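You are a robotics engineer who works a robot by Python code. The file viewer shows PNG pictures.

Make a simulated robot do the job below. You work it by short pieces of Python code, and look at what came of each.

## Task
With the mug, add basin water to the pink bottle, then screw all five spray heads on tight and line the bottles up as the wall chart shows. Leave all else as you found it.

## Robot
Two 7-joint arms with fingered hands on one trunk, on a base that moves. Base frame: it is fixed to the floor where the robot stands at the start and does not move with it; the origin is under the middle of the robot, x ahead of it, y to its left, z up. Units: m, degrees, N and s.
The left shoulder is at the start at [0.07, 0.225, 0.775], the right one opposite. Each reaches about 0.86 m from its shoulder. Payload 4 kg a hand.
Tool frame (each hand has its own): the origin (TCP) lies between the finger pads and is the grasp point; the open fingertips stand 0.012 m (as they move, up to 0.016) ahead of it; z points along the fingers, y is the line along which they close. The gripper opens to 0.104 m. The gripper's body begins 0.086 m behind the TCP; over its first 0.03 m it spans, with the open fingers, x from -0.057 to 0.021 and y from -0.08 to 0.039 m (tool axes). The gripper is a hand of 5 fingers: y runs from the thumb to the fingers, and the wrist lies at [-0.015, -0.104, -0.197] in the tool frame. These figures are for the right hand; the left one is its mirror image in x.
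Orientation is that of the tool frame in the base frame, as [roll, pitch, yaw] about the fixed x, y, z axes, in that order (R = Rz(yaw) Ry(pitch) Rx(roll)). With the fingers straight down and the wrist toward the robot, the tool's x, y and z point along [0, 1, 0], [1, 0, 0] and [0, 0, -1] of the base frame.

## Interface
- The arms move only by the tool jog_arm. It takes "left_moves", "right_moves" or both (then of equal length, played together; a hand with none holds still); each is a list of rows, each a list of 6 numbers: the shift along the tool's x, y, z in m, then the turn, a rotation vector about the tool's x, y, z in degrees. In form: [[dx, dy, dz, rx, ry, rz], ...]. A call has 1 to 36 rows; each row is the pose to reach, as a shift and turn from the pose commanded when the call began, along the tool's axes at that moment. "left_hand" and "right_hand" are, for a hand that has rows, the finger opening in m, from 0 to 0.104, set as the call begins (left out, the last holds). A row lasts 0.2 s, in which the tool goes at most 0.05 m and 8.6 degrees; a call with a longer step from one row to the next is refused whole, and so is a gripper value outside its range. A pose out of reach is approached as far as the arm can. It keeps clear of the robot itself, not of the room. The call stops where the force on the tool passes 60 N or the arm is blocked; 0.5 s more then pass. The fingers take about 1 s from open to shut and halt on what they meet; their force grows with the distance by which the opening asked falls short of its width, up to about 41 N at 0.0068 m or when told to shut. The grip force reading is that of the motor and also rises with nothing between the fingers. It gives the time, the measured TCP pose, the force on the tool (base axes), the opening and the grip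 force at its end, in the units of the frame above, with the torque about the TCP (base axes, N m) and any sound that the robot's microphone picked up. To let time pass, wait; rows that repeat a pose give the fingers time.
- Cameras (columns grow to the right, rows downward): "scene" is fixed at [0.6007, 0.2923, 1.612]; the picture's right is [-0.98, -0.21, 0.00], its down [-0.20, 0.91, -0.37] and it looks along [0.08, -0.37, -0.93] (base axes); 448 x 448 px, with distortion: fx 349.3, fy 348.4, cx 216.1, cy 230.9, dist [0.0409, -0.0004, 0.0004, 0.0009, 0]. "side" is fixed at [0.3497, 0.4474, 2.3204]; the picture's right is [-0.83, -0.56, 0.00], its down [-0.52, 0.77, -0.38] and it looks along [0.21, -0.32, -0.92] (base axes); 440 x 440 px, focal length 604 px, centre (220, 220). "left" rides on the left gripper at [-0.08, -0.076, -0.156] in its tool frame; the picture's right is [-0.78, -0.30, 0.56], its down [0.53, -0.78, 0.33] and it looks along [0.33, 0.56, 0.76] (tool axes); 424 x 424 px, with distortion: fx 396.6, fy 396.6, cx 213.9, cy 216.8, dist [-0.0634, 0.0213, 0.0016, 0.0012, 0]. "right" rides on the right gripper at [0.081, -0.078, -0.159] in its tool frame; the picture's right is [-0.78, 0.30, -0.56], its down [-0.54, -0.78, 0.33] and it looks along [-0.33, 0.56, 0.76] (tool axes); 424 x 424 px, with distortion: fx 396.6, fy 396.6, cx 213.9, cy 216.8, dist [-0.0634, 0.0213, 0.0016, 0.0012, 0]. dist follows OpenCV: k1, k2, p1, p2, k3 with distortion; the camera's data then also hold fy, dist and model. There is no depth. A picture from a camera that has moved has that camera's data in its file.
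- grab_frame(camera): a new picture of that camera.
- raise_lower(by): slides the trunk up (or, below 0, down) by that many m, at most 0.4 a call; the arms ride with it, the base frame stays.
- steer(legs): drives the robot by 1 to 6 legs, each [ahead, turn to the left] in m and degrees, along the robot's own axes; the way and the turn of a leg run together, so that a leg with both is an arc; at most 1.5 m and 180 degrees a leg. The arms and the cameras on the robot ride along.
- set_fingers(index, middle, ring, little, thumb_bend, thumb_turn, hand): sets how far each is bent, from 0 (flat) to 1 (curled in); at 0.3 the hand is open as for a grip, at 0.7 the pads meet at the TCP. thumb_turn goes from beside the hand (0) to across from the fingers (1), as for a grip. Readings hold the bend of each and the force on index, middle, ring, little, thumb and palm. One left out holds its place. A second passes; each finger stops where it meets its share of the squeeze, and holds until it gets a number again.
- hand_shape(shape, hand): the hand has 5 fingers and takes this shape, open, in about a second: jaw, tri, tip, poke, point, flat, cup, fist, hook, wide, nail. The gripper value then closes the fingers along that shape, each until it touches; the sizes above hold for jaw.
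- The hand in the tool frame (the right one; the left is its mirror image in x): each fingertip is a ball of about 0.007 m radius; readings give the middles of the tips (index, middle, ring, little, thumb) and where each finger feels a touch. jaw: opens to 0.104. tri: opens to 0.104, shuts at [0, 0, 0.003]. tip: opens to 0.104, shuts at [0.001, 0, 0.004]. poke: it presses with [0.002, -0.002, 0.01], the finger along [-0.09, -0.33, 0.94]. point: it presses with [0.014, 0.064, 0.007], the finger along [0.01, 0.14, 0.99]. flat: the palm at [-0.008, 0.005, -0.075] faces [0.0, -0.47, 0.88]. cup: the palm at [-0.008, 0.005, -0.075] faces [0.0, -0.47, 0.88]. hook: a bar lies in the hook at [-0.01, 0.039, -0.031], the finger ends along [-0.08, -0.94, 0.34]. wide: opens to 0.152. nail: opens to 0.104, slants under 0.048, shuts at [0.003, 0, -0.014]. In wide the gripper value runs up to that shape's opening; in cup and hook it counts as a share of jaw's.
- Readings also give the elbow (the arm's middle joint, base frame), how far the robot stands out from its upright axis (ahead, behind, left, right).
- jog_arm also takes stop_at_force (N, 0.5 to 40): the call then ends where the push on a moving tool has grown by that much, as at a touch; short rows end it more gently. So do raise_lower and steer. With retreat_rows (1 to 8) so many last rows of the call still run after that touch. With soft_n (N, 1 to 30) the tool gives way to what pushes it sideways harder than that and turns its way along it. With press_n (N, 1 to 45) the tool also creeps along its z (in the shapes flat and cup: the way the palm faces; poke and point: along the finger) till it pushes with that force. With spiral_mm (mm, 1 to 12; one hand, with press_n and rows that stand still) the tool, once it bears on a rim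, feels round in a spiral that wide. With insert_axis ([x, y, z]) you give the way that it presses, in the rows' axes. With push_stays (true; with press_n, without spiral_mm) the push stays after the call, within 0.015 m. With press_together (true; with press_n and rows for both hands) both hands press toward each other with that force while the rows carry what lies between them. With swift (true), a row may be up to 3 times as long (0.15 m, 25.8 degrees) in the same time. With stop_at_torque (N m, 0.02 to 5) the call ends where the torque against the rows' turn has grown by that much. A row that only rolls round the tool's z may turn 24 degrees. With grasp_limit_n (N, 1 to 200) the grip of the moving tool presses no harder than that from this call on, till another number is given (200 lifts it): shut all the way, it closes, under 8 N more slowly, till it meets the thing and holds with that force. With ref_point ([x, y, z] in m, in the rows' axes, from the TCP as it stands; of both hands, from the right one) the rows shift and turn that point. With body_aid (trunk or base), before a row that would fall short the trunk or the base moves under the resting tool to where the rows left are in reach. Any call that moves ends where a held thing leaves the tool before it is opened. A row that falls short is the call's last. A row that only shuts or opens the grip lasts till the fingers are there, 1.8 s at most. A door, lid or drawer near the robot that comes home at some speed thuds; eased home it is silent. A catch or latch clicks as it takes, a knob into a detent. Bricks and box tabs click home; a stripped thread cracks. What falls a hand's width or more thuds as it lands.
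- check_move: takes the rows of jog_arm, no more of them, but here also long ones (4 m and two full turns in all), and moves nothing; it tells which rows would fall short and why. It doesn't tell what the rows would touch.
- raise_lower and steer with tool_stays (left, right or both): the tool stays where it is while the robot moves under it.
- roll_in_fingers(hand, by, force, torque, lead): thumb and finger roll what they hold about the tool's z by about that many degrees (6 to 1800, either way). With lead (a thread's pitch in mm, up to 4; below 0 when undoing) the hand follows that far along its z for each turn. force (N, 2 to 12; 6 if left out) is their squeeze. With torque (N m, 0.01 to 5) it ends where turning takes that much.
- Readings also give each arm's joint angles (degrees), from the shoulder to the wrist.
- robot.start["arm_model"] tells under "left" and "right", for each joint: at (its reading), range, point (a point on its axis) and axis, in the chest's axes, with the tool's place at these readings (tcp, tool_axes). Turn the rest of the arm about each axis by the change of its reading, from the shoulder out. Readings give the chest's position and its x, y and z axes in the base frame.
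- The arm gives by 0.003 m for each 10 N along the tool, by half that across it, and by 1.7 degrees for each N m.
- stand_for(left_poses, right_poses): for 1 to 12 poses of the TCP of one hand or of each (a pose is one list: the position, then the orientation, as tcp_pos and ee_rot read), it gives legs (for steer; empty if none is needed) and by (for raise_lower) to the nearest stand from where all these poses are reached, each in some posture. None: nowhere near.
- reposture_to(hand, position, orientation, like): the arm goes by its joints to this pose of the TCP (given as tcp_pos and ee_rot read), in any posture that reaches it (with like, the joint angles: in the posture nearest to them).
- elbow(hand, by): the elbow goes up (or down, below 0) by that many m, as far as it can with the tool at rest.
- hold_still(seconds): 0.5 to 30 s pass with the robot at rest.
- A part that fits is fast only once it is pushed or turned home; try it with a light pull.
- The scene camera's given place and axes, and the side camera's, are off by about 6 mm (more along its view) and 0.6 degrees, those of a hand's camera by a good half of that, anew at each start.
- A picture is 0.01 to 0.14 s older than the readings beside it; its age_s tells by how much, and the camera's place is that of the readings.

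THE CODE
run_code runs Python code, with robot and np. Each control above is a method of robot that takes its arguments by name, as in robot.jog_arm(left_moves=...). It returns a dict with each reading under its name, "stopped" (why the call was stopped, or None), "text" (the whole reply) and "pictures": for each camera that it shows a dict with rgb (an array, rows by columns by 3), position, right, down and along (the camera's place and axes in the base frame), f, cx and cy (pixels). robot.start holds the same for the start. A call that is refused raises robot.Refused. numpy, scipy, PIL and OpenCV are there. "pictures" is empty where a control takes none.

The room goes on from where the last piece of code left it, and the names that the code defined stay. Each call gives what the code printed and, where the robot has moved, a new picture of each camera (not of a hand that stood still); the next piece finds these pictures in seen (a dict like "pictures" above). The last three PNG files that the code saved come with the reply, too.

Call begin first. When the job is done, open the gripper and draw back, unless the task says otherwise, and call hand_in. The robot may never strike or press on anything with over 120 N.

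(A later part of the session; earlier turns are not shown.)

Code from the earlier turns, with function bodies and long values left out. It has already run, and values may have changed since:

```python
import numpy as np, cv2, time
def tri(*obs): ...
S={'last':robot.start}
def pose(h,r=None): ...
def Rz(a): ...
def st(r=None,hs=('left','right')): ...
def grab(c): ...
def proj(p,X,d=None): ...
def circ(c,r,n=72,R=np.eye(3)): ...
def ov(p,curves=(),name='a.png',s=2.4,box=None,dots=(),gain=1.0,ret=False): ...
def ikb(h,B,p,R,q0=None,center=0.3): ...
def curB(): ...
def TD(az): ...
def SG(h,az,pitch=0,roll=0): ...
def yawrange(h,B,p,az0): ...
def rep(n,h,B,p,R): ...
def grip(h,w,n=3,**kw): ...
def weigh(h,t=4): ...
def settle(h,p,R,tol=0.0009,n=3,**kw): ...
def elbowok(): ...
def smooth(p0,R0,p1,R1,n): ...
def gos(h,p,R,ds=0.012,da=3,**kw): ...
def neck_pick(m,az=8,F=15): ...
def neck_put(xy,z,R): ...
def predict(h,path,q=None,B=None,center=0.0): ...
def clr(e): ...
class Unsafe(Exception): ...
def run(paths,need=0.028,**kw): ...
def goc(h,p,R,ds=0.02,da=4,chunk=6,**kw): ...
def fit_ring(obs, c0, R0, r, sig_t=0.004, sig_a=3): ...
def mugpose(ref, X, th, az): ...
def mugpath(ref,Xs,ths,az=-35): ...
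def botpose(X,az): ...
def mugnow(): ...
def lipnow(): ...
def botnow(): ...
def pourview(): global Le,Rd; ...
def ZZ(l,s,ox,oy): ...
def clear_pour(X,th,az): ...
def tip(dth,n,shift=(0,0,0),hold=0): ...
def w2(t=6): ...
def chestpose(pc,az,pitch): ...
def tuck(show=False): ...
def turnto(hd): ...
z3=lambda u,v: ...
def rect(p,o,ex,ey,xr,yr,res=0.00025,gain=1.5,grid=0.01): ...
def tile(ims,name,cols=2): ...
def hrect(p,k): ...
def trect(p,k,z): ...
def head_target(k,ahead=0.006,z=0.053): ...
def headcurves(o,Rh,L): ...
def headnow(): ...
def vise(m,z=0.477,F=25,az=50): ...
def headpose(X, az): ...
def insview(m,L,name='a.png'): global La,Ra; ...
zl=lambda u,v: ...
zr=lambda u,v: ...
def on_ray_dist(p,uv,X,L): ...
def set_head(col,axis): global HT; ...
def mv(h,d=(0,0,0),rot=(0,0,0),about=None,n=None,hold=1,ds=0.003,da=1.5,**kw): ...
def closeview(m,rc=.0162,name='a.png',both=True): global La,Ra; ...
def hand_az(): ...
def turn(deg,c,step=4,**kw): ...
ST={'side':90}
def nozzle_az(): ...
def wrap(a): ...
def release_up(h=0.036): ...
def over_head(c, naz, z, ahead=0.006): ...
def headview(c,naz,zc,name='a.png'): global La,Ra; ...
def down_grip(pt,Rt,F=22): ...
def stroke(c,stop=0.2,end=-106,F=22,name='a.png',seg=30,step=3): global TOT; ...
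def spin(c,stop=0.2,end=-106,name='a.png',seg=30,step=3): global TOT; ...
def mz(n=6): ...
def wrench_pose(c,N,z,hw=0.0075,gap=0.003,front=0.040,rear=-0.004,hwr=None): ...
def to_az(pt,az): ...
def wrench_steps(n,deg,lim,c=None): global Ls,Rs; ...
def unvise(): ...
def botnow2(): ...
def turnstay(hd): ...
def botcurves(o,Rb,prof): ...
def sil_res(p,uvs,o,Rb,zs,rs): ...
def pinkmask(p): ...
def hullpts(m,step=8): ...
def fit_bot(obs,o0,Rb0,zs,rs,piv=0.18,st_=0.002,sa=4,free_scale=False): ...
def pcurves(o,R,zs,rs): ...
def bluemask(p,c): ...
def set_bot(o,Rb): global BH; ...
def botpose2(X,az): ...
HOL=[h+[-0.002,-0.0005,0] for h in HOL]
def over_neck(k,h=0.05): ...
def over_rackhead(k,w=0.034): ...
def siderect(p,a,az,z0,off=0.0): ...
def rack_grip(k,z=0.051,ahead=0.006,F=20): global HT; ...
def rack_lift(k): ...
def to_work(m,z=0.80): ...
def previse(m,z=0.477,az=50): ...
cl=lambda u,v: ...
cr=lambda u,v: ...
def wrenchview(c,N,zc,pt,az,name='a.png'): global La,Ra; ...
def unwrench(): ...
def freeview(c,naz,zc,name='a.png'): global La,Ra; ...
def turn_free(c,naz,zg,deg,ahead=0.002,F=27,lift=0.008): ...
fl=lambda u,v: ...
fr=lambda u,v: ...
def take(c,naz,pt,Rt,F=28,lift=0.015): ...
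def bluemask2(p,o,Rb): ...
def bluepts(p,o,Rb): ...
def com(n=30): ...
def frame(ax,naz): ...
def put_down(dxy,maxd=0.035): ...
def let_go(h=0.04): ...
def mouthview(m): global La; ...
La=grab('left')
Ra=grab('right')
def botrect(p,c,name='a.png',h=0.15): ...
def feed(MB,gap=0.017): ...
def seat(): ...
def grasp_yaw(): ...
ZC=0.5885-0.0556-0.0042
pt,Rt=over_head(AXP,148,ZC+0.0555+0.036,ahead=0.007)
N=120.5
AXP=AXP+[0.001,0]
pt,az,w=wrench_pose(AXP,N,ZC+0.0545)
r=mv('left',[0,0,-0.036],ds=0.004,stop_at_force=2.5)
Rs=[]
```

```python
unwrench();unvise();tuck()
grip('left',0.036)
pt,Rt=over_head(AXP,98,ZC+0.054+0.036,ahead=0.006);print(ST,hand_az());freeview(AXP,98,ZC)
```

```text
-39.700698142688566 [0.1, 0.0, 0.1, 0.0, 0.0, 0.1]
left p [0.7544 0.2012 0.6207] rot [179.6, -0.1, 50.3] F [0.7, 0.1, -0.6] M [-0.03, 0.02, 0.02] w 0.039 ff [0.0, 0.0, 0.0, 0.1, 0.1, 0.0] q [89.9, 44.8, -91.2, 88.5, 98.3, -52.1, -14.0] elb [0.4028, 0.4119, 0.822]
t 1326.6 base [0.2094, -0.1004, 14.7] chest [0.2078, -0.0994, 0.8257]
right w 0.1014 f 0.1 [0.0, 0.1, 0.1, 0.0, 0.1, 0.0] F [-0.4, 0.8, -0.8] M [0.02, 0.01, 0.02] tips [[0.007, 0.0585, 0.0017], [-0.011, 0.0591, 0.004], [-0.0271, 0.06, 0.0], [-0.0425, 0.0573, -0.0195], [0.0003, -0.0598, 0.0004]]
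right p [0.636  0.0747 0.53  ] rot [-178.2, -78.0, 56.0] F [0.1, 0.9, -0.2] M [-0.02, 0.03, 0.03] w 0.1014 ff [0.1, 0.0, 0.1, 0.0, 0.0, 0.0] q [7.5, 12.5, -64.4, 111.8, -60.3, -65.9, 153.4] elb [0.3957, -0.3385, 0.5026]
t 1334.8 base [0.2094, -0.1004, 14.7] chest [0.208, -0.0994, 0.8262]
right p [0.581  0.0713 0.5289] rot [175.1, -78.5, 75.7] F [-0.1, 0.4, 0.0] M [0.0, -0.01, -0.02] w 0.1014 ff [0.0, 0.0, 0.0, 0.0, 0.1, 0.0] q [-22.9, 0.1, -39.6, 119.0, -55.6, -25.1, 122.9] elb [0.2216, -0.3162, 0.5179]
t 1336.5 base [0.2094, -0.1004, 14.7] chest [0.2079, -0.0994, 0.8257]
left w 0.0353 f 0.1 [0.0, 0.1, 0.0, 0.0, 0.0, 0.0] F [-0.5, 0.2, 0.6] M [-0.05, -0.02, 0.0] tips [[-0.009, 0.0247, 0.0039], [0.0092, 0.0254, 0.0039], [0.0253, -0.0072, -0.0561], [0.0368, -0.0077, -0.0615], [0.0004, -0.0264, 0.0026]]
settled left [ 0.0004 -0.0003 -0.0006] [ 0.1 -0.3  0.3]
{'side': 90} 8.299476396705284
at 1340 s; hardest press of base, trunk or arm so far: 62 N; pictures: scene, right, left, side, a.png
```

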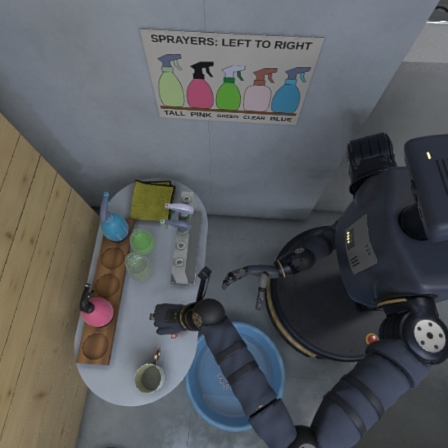

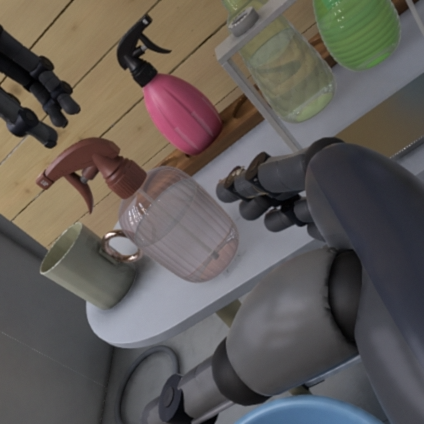

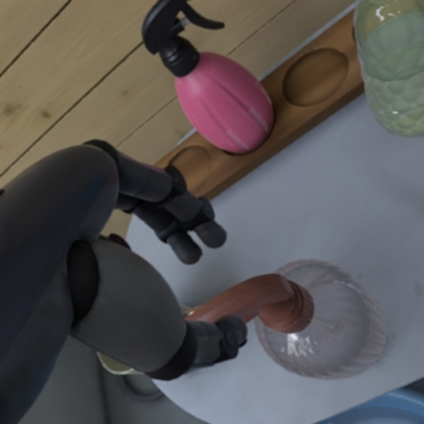

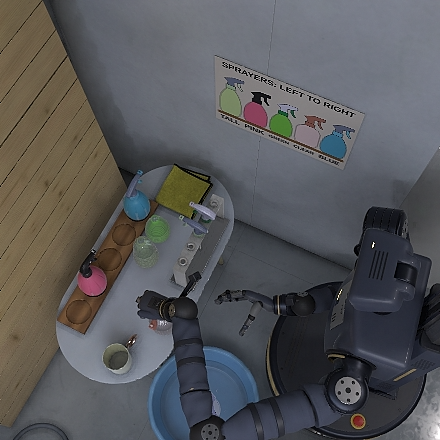

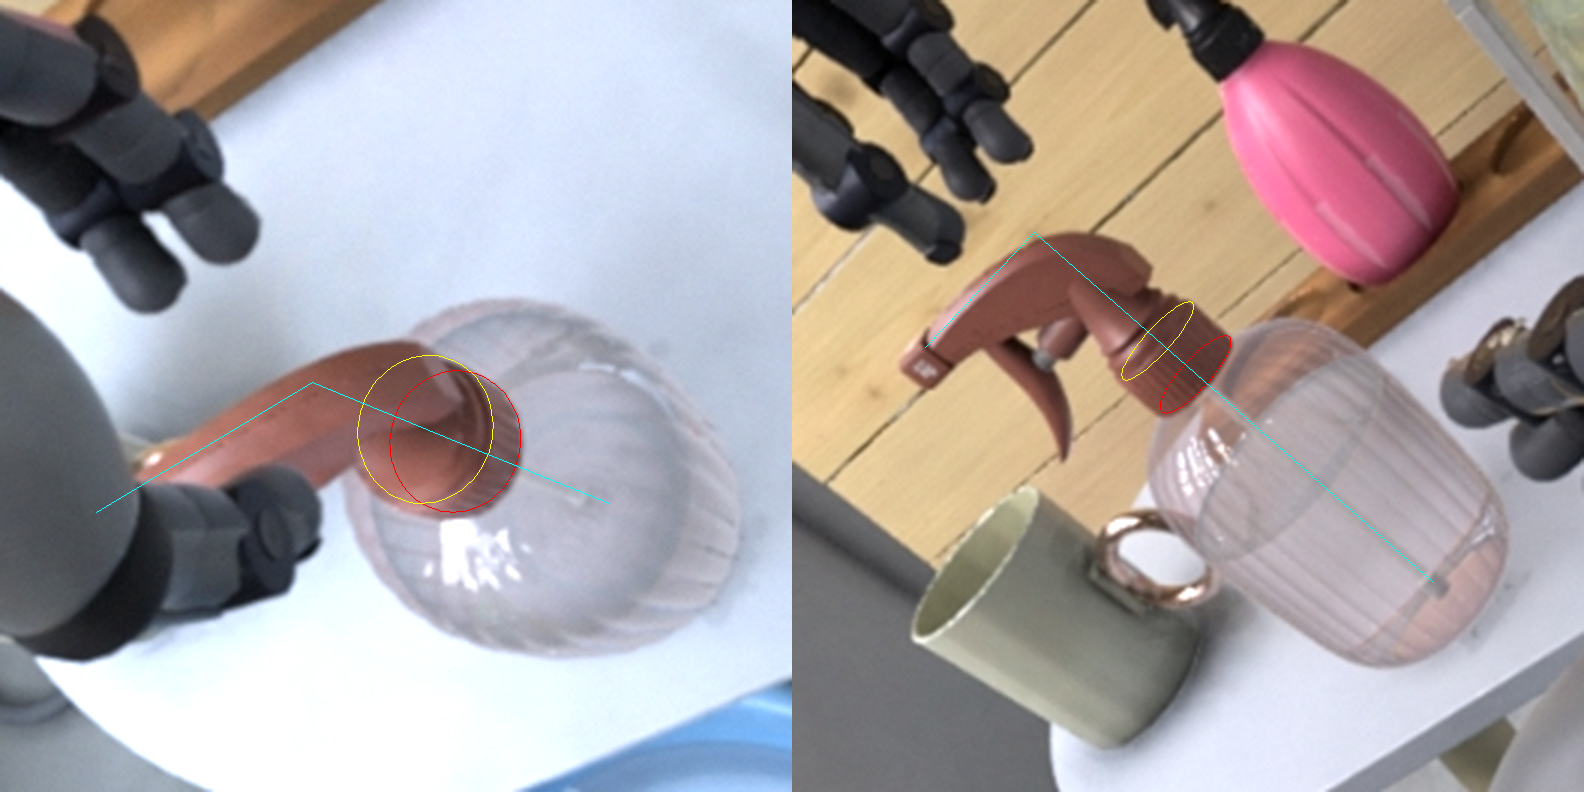

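```python
AXP=AXP+[-0.0005,0.001]
naz=turn_free(AXP,98,ZC+0.0525,None,ahead=0.005)
pt,Rt=over_head(AXP,naz,ZC+0.0525+0.036,ahead=0.005);print(ST,hand_az());freeview(AXP,naz,ZC)
```

```text
settled left [-0.0008 -0.0001 -0.0006] [-0.   0.1 -0.1]
left w 0.0044 f 26.9 [14.3, 14.5, 0.0, 0.0, 29.1, 0.1] F [0.6, -0.3, -0.5] M [0.01, -0.03, 0.0] tips [[-0.0134, 0.0065, 0.0037], [0.0103, 0.0104, 0.0036], [0.0248, -0.0069, -0.0609], [0.0353, -0.0069, -0.067], [0.0023, -0.0128, 0.0037]]
left mean F [0.02, -0.39, -4.71] M [0.02, -0.02, -0.01] ff [14.0, 13.0, 0.1, 0.0, 25.6, 0.1]
STOPPED: stopped in row 9 (left hand): the force on the tool changed by as much as was asked; the commanded pose now lies on the row's line, as far along as the tool got
left mean F [-0.67, -0.22, -2.05] M [-0.06, 0.07, 0.0] ff [13.5, 12.1, 0.1, 0.0, 24.9, 0.0]
left p [0.7588 0.178  0.5804] rot [179.4, -0.2, -9.8] F [-0.7, 0.5, -3.3] M [-0.06, 0.07, 0.0] w 0.0045 ff [13.5, 12.1, 0.1, 0.0, 24.9, 0.0] q [82.7, 24.8, -83.6, 52.9, 120.2, -86.9, -88.5] elb [0.4835, 0.3311, 0.7881]
t 1357.7 base [0.2094, -0.1004, 14.7] chest [0.2091, -0.1001, 0.8266]
naz -10.425319323509653
left w 0.0345 f 0.1 [0.1, 0.1, 0.0, 0.1, 0.1, 0.1] F [-0.2, -0.1, -0.1] M [0.02, 0.0, 0.02] tips [[-0.0095, 0.0254, 0.0042], [0.009, 0.0246, 0.0048], [0.0251, -0.0065, -0.056], [0.0356, -0.0084, -0.0621], [0.0, -0.0262, 0.0032]]
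settled left [ 0.0001 -0.0004  0.0004] [0.1 0.1 0.1]
{'side': -90} 79.69982546698618
at 1369 s; hardest press of base, trunk or arm so far: 62 N; pictures: scene, left, side, a.png
```

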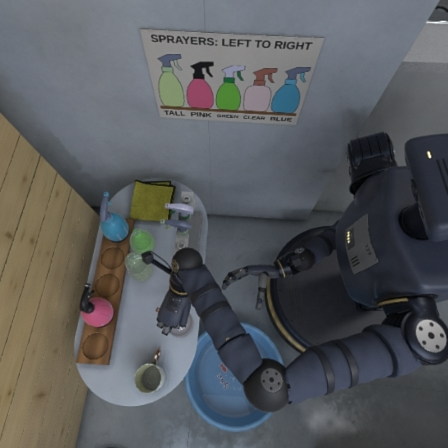

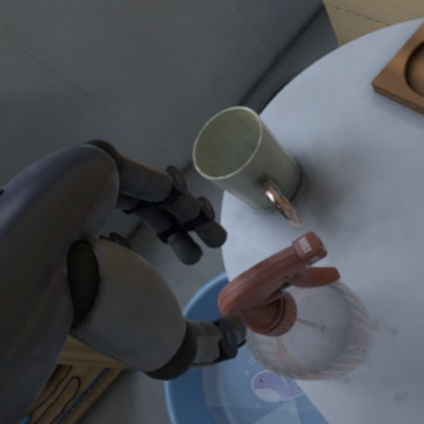

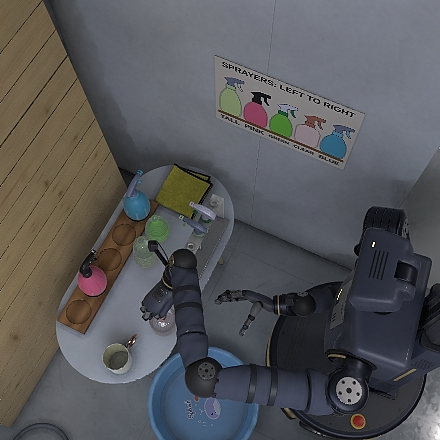

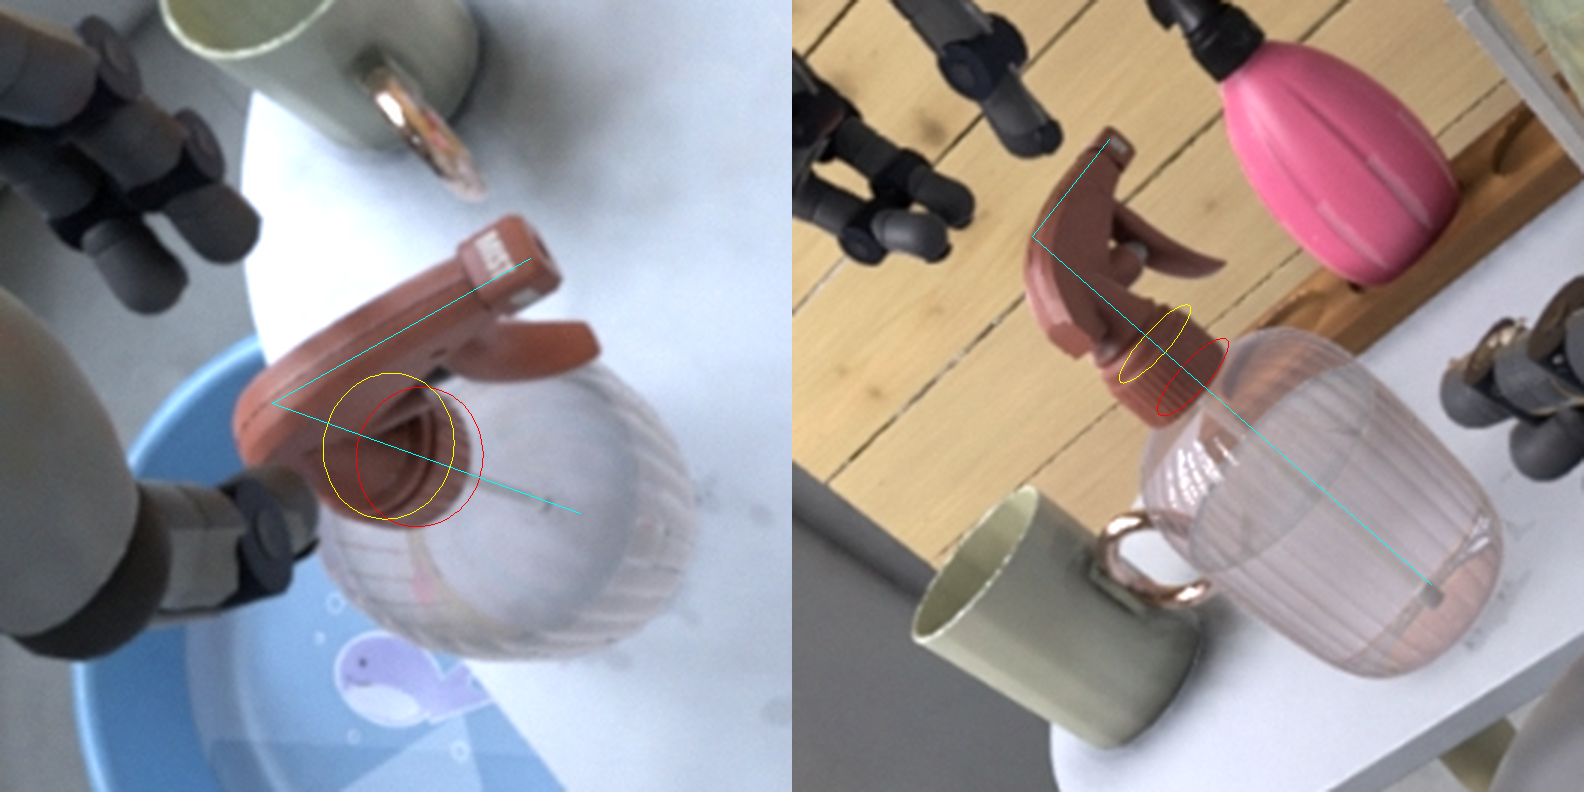

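```python
X,e=tri((La,fl(406,457)),(Ra,fr(1188,386)));print(X,e,AXP)
AXP=X[:2].copy()
pt,Rt=over_head(AXP,naz,ZC+0.0525+0.036,ahead=0.006)
take(AXP,naz,pt,Rt,F=27)
robot.hold_still(seconds=2);d=com(24)
La=grab('left');Ra=grab('right');o,Rb=botnow2();cs=headcurves(o+Rb[:,2]*(ZC-0.412),Rb,ZC-0.412)
tile([ov(La,cs,gain=1.8,s=3,box=(140,160,404,424),ret=True),ov(Ra,cs,gain=1.5,s=3,box=(0,60,264,324),ret=True)],'a.png')
```

```text
[0.752  0.1826 0.5281] [0.0001, 0.0001] [0.7548 0.1807]
settled left [-0.0007  0.     -0.0001] [0.1 0.1 0.1]
left w 0.0039 f 27.4 [14.6, 13.7, 0.1, 0.0, 28.2, 0.0] F [0.1, 0.3, 0.2] M [0.01, -0.1, -0.03] tips [[-0.0131, 0.0042, 0.0042], [0.0113, 0.0099, 0.0039], [0.0247, -0.0057, -0.0659], [0.0368, -0.0064, -0.0703], [0.0023, -0.0141, 0.0031]]
left mean F [0.04, 0.03, -4.68] M [-0.04, -0.07, 0.04] ff [11.1, 12.3, 0.0, 0.1, 23.3, 0.0]
left p [0.752  0.1763 0.596 ] rot [-179.9, -0.2, 97.9] F [0.5, -1.4, -4.6] M [-0.04, -0.07, 0.04] w 0.0036 ff [11.1, 12.3, 0.0, 0.1, 23.3, 0.0] q [97.7, 38.3, -106.0, 102.4, 58.5, -60.2, 68.8] elb [0.4292, 0.3905, 0.8591]
t 1382.3 base [0.2094, -0.1004, 14.7] chest [0.2091, -0.0992, 0.8266]
[[-0.0111, 0.0053, 0.0031], [0.009, 0.0114, 0.0046], [0.0244, -0.0042, -0.0664], [0.0368, -0.0064, -0.0703], [0.0048, -0.0134, 0.0025]]
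M [ 0.0096 -0.0367 -0.0012] sd [0.0068 0.0047 0.0037] F [ 0.03  0.02 -4.57] com offset from TCP [-0.008  -0.0021]
at 1399 s; hardest press of base, trunk or arm so far: 62 N; pictures: scene, left, side, a.png
```

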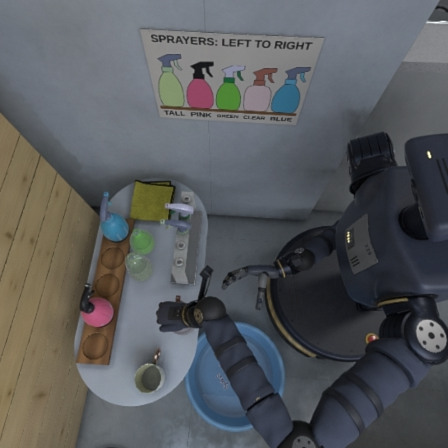

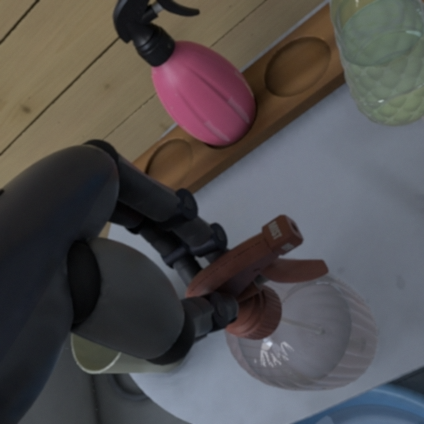

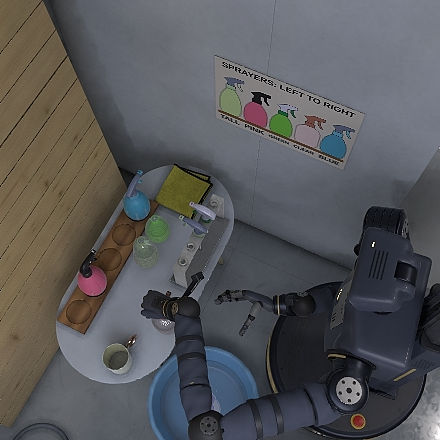

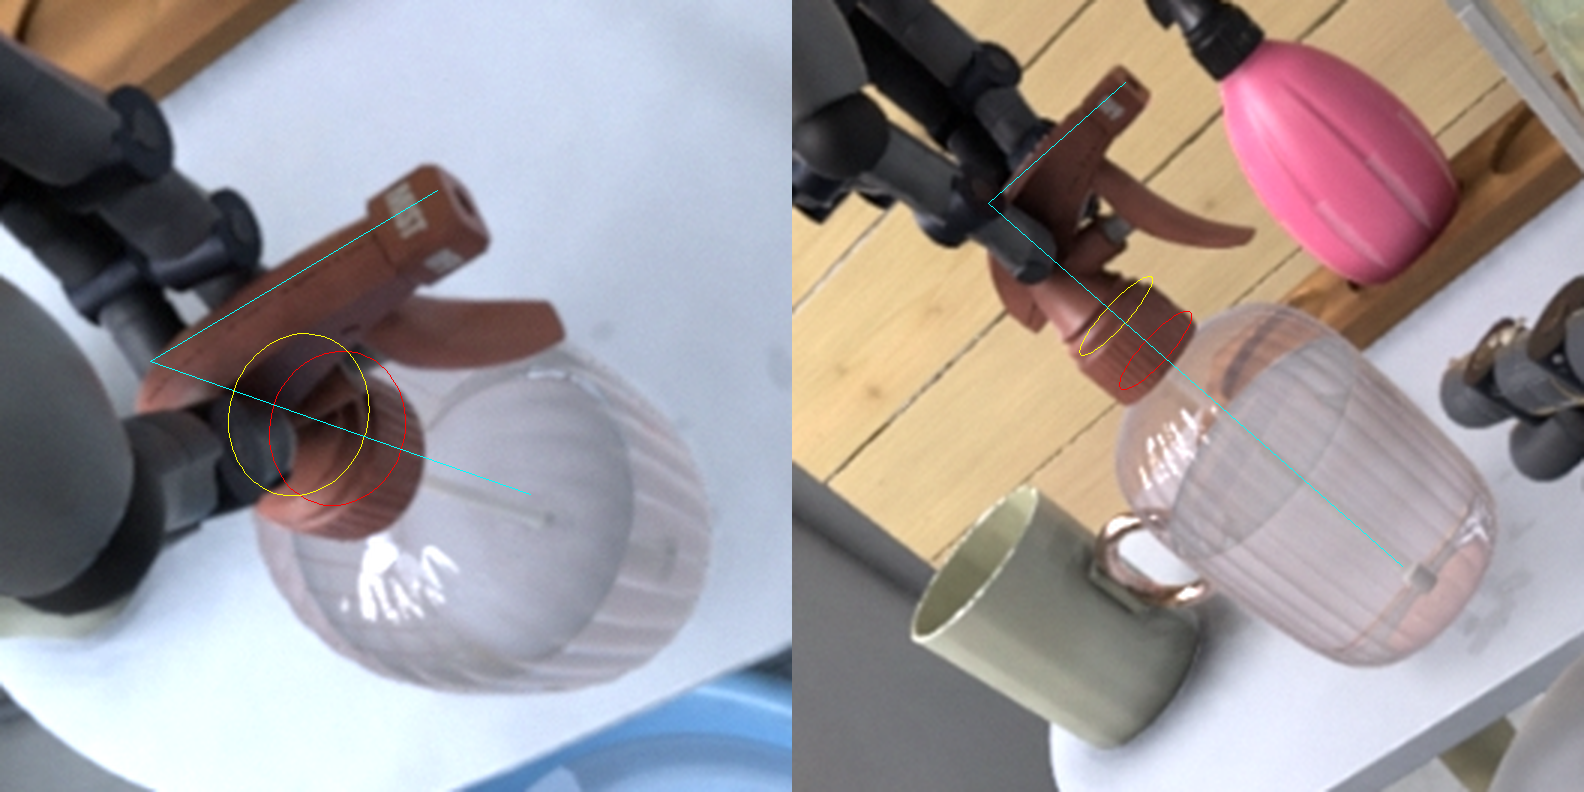

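```python
Xc,e=tri((La,fl(353,462)),(Ra,fr(1158,362)));Xt,e2=tri((La,fl(546,519)),(Ra,fr(1424,581)));p=pose('left')[0]
print(Xc-p,e,Xt-p,e2,S['last']['left_fingertips'],S['last']['left_finger forces'])
ax=(Xc-Xt)/np.linalg.norm(Xc-Xt);foot=Xc-ax*(ZC-0.412);print(ax,foot-p)
foot[:2]=0.6*foot[:2]+0.4*(Xc[:2]+(p[:2]+d-Xc[:2])*1.5);ax=(Xc-foot)/np.linalg.norm(Xc-foot);print(ax,foot-p)
set_bot(foot,frame(ax,-82))
gos('left',*botpose2([0.755,0.185,0.60],8),ds=0.015)
turnstay(-22);print(S['last']['left_fingertips'],S['last']['left_finger forces'])
gos('left',*botpose2([0.90,0.11,0.60],12),ds=0.015)
gos('left',*botpose2(np.r_[HOL[3][:2]+[-0.002,0.008],0.60],16),ds=0.015);st(hs=['left'])
La=grab('left');o,Rb=botnow2();ov(La,headcurves(o+Rb[:,2]*(ZC-0.412),Rb,ZC-0.412)+[circ(h,0.039) for h in HOL],'a.png',gain=1.7,s=2.4)
```

```text
[-0.0081  0.0035 -0.0528] [0.0006, 0.0006] [-0.0054  0.004  -0.1755] [0.0024, 0.0024] [[-0.01, 0.0073, 0.0036], [0.01, 0.0083, 0.0041], [0.0244, -0.0042, -0.0664], [0.0368, -0.0064, -0.0703], [0.0, -0.0142, 0.0031]] [15.5, 11.3, 0.1, 0.0, 26.4, 0.0]
[-0.0219 -0.0045  0.9997] [-0.0055  0.004  -0.1695]
[-0.0134  0.026   0.9996] [-0.0065  0.0005 -0.1695]
base [0.2064, -0.1019, -21.5] clr 0.121 0.144
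[[-0.0086, 0.008, 0.0034], [0.01, 0.0083, 0.0041], [0.0244, -0.0042, -0.0664], [0.0368, -0.0064, -0.0703], [-0.0002, -0.014, 0.0014]] [15.1, 11.4, 0.1, 0.1, 26.2, 0.1]
left p [1.0508 0.0206 0.7699] rot [-179.4, -1.6, 105.7] F [-0.1, 0.2, -4.5] M [-0.02, -0.06, 0.02] w 0.0039 ff [15.2, 11.0, 0.0, 0.0, 25.7, 0.0] q [106.1, 32.9, -96.8, 40.7, 70.6, -76.5, 45.1] elb [0.6706, 0.1331, 0.9069]
t 1417.4 base [0.2064, -0.1019, -21.5] chest [0.2081, -0.0989, 0.8275]
at 1418 s; hardest press of base, trunk or arm so far: 62 N; pictures: scene, right, left, side, a.png
```

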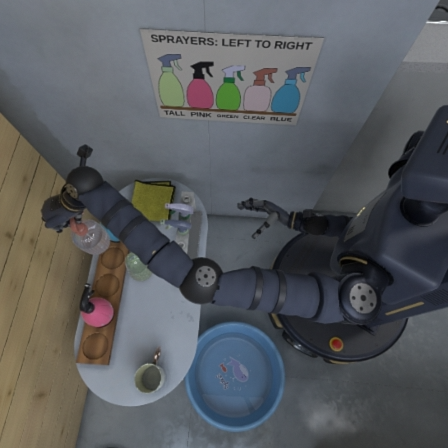

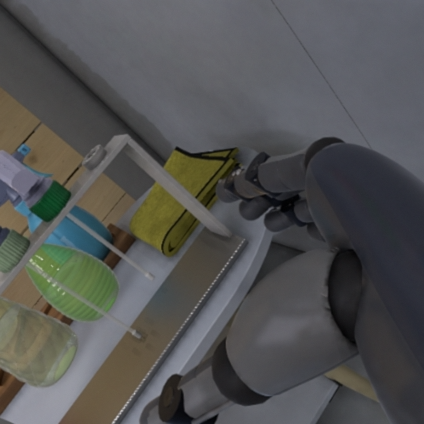

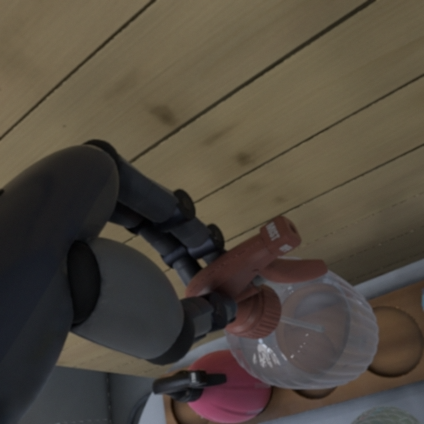

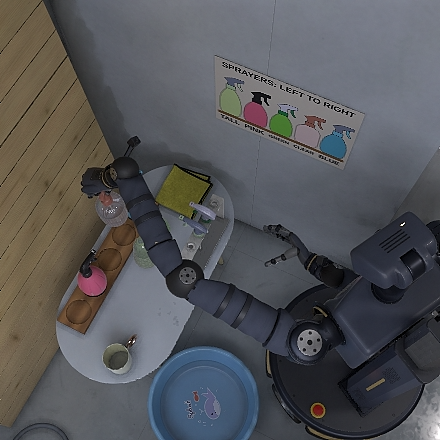

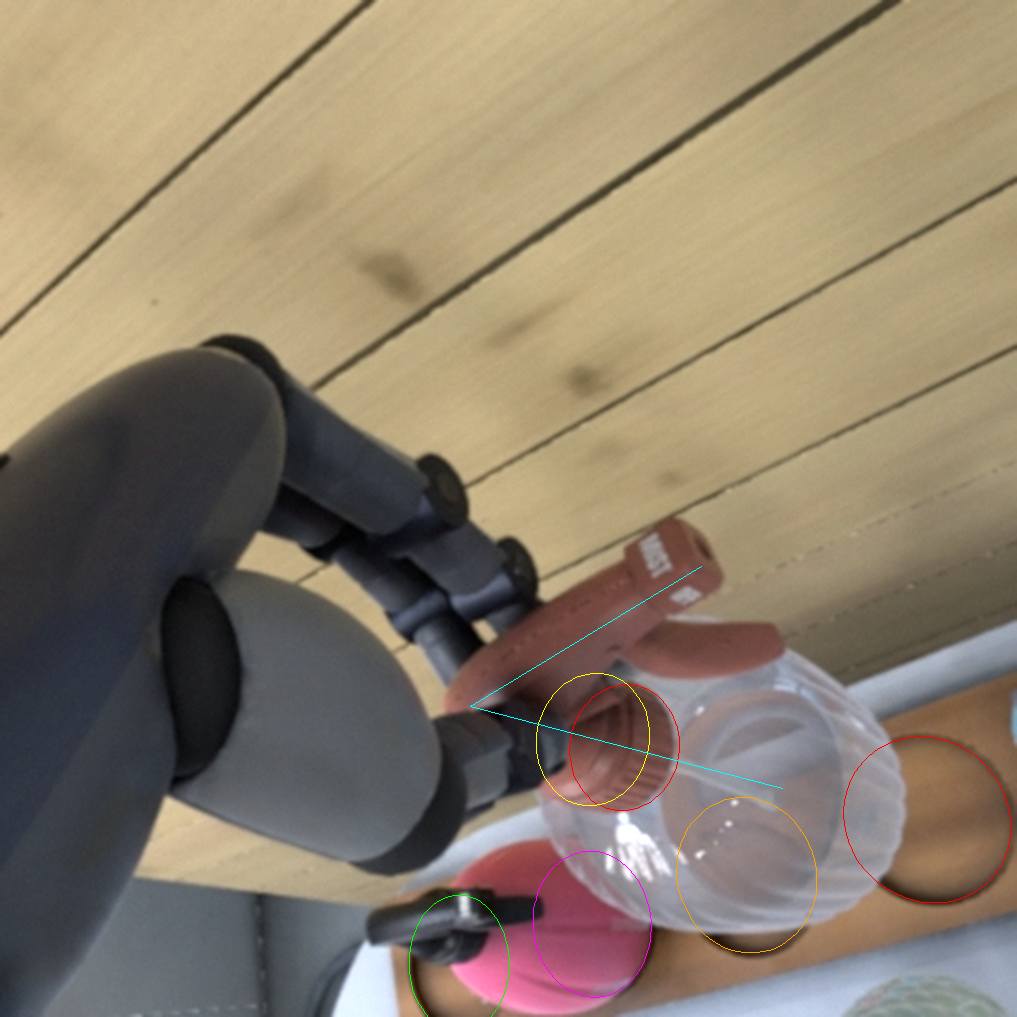

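```python
r=gos('left',*botpose2(np.r_[HOL[3][:2]+[-0.001,0.007],0.445],16),ds=0.008,stop_at_force=2.5);st(hs=['left'])
robot.hold_still(seconds=2)
d=com(20);print('com',pose('left')[0][:2]+d,'hollow',HOL[3],'model',botnow2()[0])
La=grab('left');o,Rb=botnow2();Sa=grab('side');Sb=grab('scene');cs=headcurves(o+Rb[:,2]*(ZC-0.412),Rb,ZC-0.412)+[circ(h,0.039) for h in HOL]
tile([ov(La,cs,gain=1.7,s=3,box=(160,120,424,424),ret=True),ov(Sa,cs,gain=1.4,s=8,box=(80,160,179,274),ret=True)],'a.png')
```

```text
left p [1.0486 0.0173 0.6128] rot [-179.4, -1.6, 106.3] F [-0.2, 1.2, -3.9] M [0.02, -0.06, 0.04] w 0.0036 ff [14.6, 10.6, 0.0, 0.0, 24.8, 0.0] q [93.6, 37.0, -102.0, 49.9, 67.0, -63.9, 58.5] elb [0.6802, 0.1519, 0.8415]
t 1425.5 base [0.2064, -0.1019, -21.5] chest [0.2101, -0.1003, 0.8273]
M [-0.0015 -0.035  -0.01  ] sd [0.0049 0.0063 0.0039] F [-0.02  0.03 -4.53] com offset from TCP [-0.0077  0.0003]
com [1.0409 0.0177] hollow [1.0423 0.015  0.4281] model [1.0397 0.0208 0.4438]
at 1440 s; hardest press of base, trunk or arm so far: 62 N; pictures: scene, left, side, a.png
```

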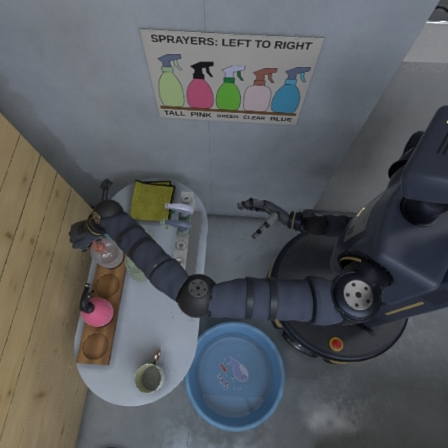

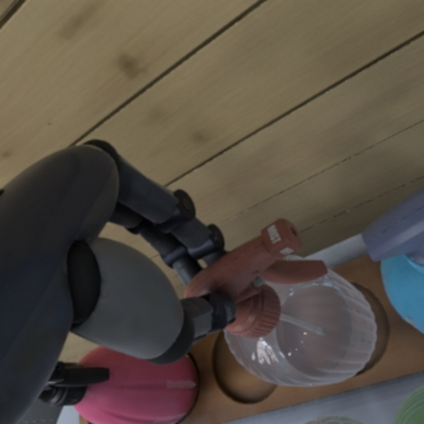

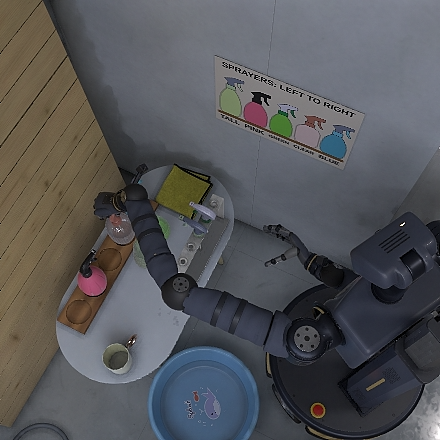

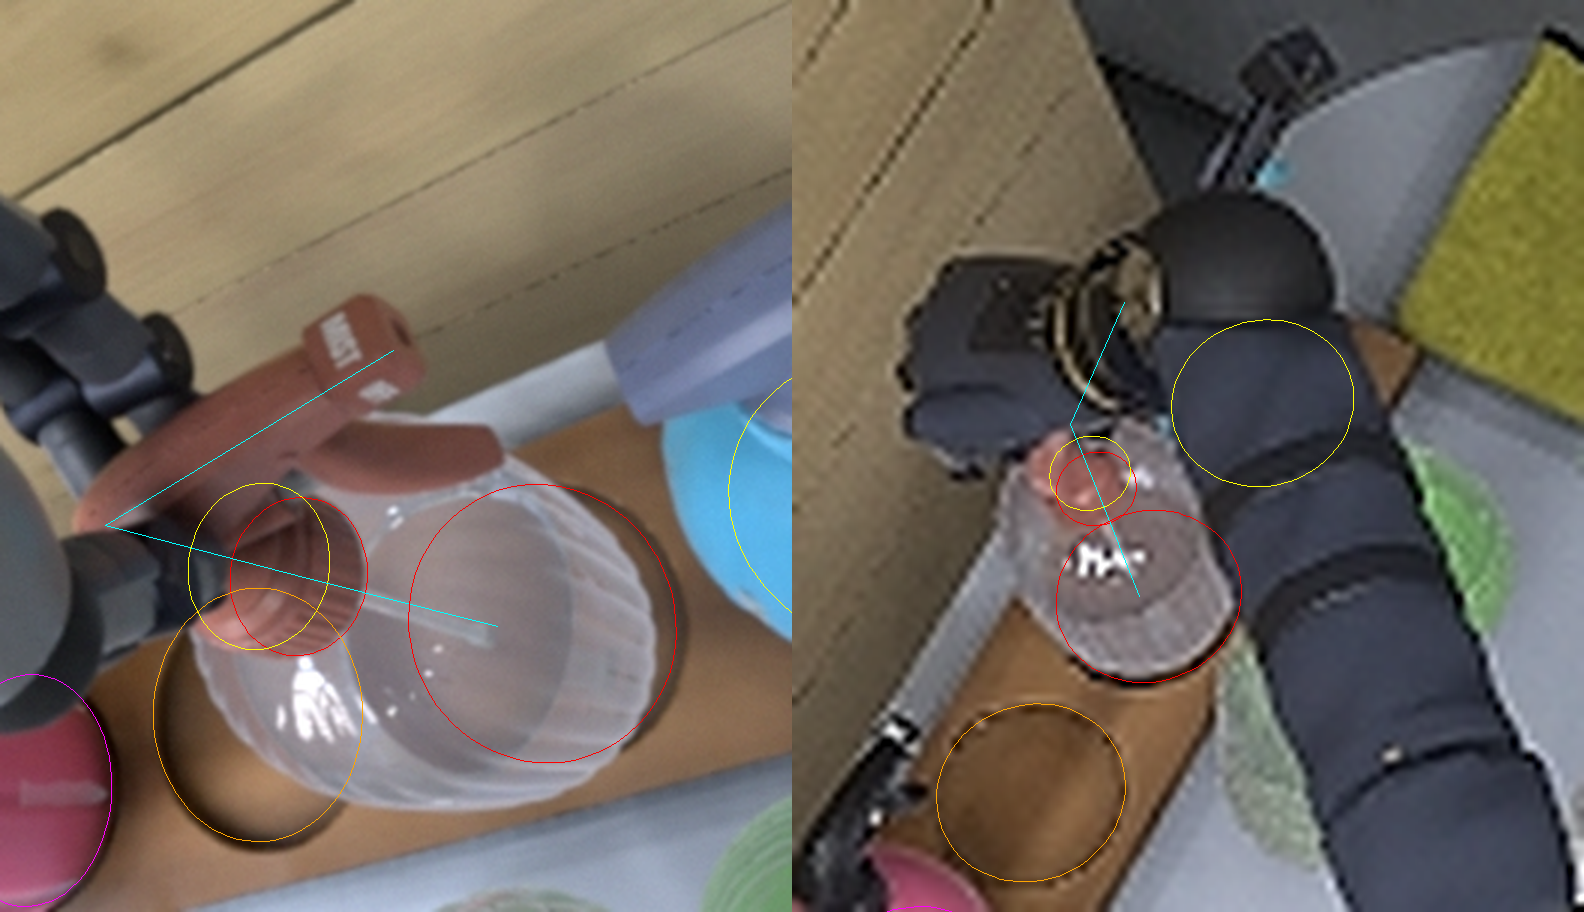

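```python
put_down([0.002,-0.006])
La=grab('left');ov(La,[circ(h,0.039) for h in HOL],'a.png',gain=1.7,s=3,box=(160,160,424,424));st(hs=['left'])
```

```text
STOPPED: stopped in row 18 (left hand): the force on the tool changed by as much as was asked; the commanded pose now lies on the row's line, as far along as the tool got
left mean F [-0.11, -0.12, -3.14] M [-0.02, -0.08, 0.02] ff [13.8, 12.7, 0.1, 0.0, 25.4, 0.1]
[1.051  0.0115 0.5943] foot [1.0421 0.0149 0.425 ]
left mean F [-0.06, -0.08, -1.83] M [-0.01, -0.08, -0.01] ff [14.2, 13.0, 0.0, 0.0, 25.9, 0.0]
[1.0508 0.0116 0.5942]
left mean F [0.08, -0.42, 0.26] M [0.03, -0.06, 0.01] ff [13.9, 14.2, 0.0, 0.0, 26.8, 0.0]
[1.051  0.0115 0.594 ]
left p [1.051  0.0115 0.594 ] rot [-179.5, -1.6, 106.3] F [0.7, -0.7, 0.4] M [0.03, -0.06, 0.01] w 0.0042 ff [13.9, 14.2, 0.0, 0.0, 26.8, 0.0] q [91.1, 35.4, -101.3, 47.6, 66.0, -62.1, 59.0] elb [0.6798, 0.1457, 0.8287]
t 1450.6 base [0.2064, -0.1019, -21.5] chest [0.2097, -0.0993, 0.8264]
at 1451 s; hardest press of base, trunk or arm so far: 62 N; pictures: scene, left, side, a.png
```

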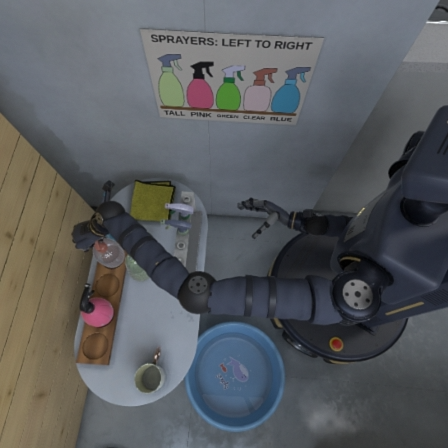

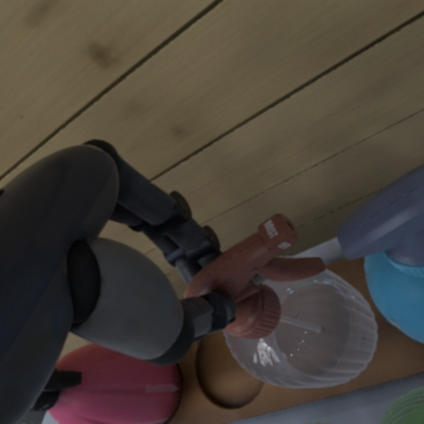

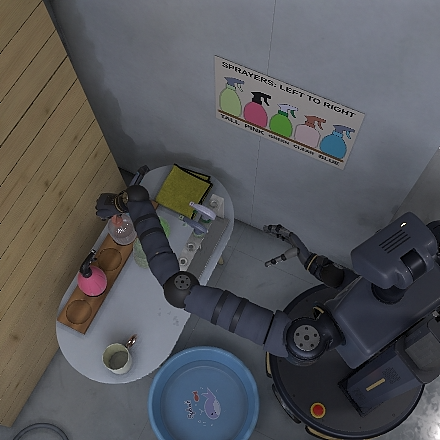

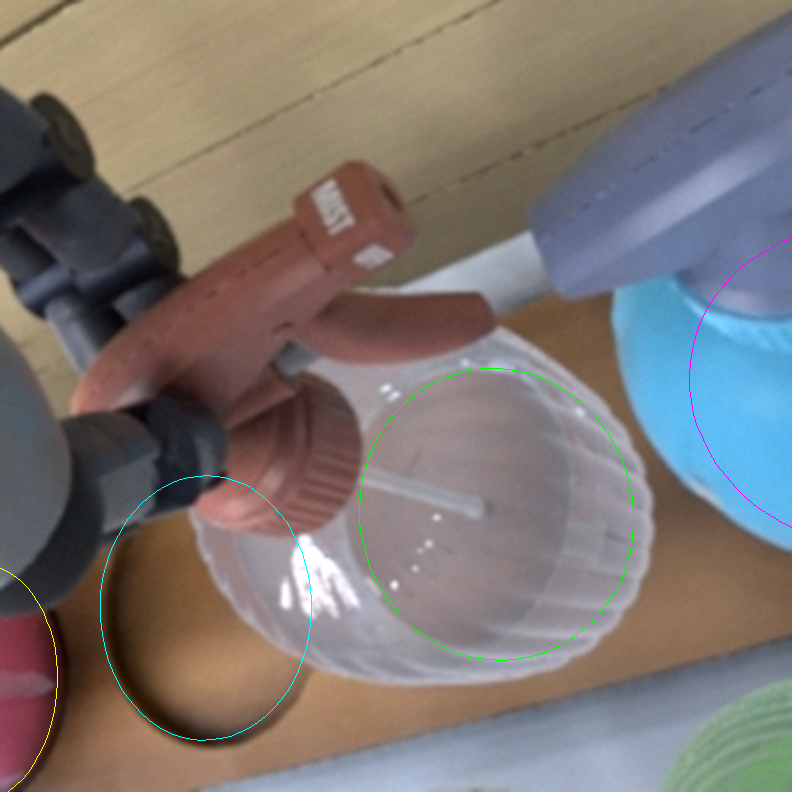

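```python
let_go();La=grab('left')
gos('left',[1.03,0.03,0.70],TD(8),ds=0.02)
gos('left',[0.93,0.09,0.66],TD(-10),ds=0.02);Lb=grab('left')
gos('left',[0.98,0.14,0.69],TD(-60),ds=0.02);Lc=grab('left')
o=np.r_[HOL[3][:2],0.4225];cs=headcurves(o+[0,0,ZC-0.412],Rz(-74),ZC-0.412)+[circ(h,0.039) for h in HOL]
def around(p,X,cs,w=100,s=4,gain=1.7):
    u,v=proj(p,X)[0].astype(int);b=(int(u-w),int(v-w),int(u+w),int(v+w));print(b);return ov(p,cs,gain=gain,s=s,box=b,ret=True)
tile([around(p,o+[0,0,0.09],cs) for p in (La,Lb,Lc)],'a.png')
```

```text
left w 0.0201 f 0.1 [0.1, 0.0, 0.0, 0.1, 0.8, 0.0] F [-0.3, 0.2, 0.1] M [0.0, -0.01, 0.03] tips [[-0.0084, 0.0174, 0.0048], [0.0075, 0.0164, 0.004], [0.0249, -0.0064, -0.0556], [0.0359, -0.0076, -0.0619], [0.0, -0.0178, 0.0035]]
left w 0.0364 f 0.0 [0.0, 0.0, 0.0, 0.1, 0.0, 0.0] F [-0.5, 0.0, 0.2] M [0.03, 0.01, 0.01] tips [[-0.0088, 0.0254, 0.0051], [0.0082, 0.0251, 0.0041], [0.0249, -0.0064, -0.0556], [0.0359, -0.0076, -0.0619], [-0.0004, -0.0279, 0.0029]]
(200, 221, 400, 421)
(207, 69, 407, 269)
(172, 95, 372, 295)
at 1466 s; hardest press of base, trunk or arm so far: 62 N; pictures: scene, left, side, a.png
```

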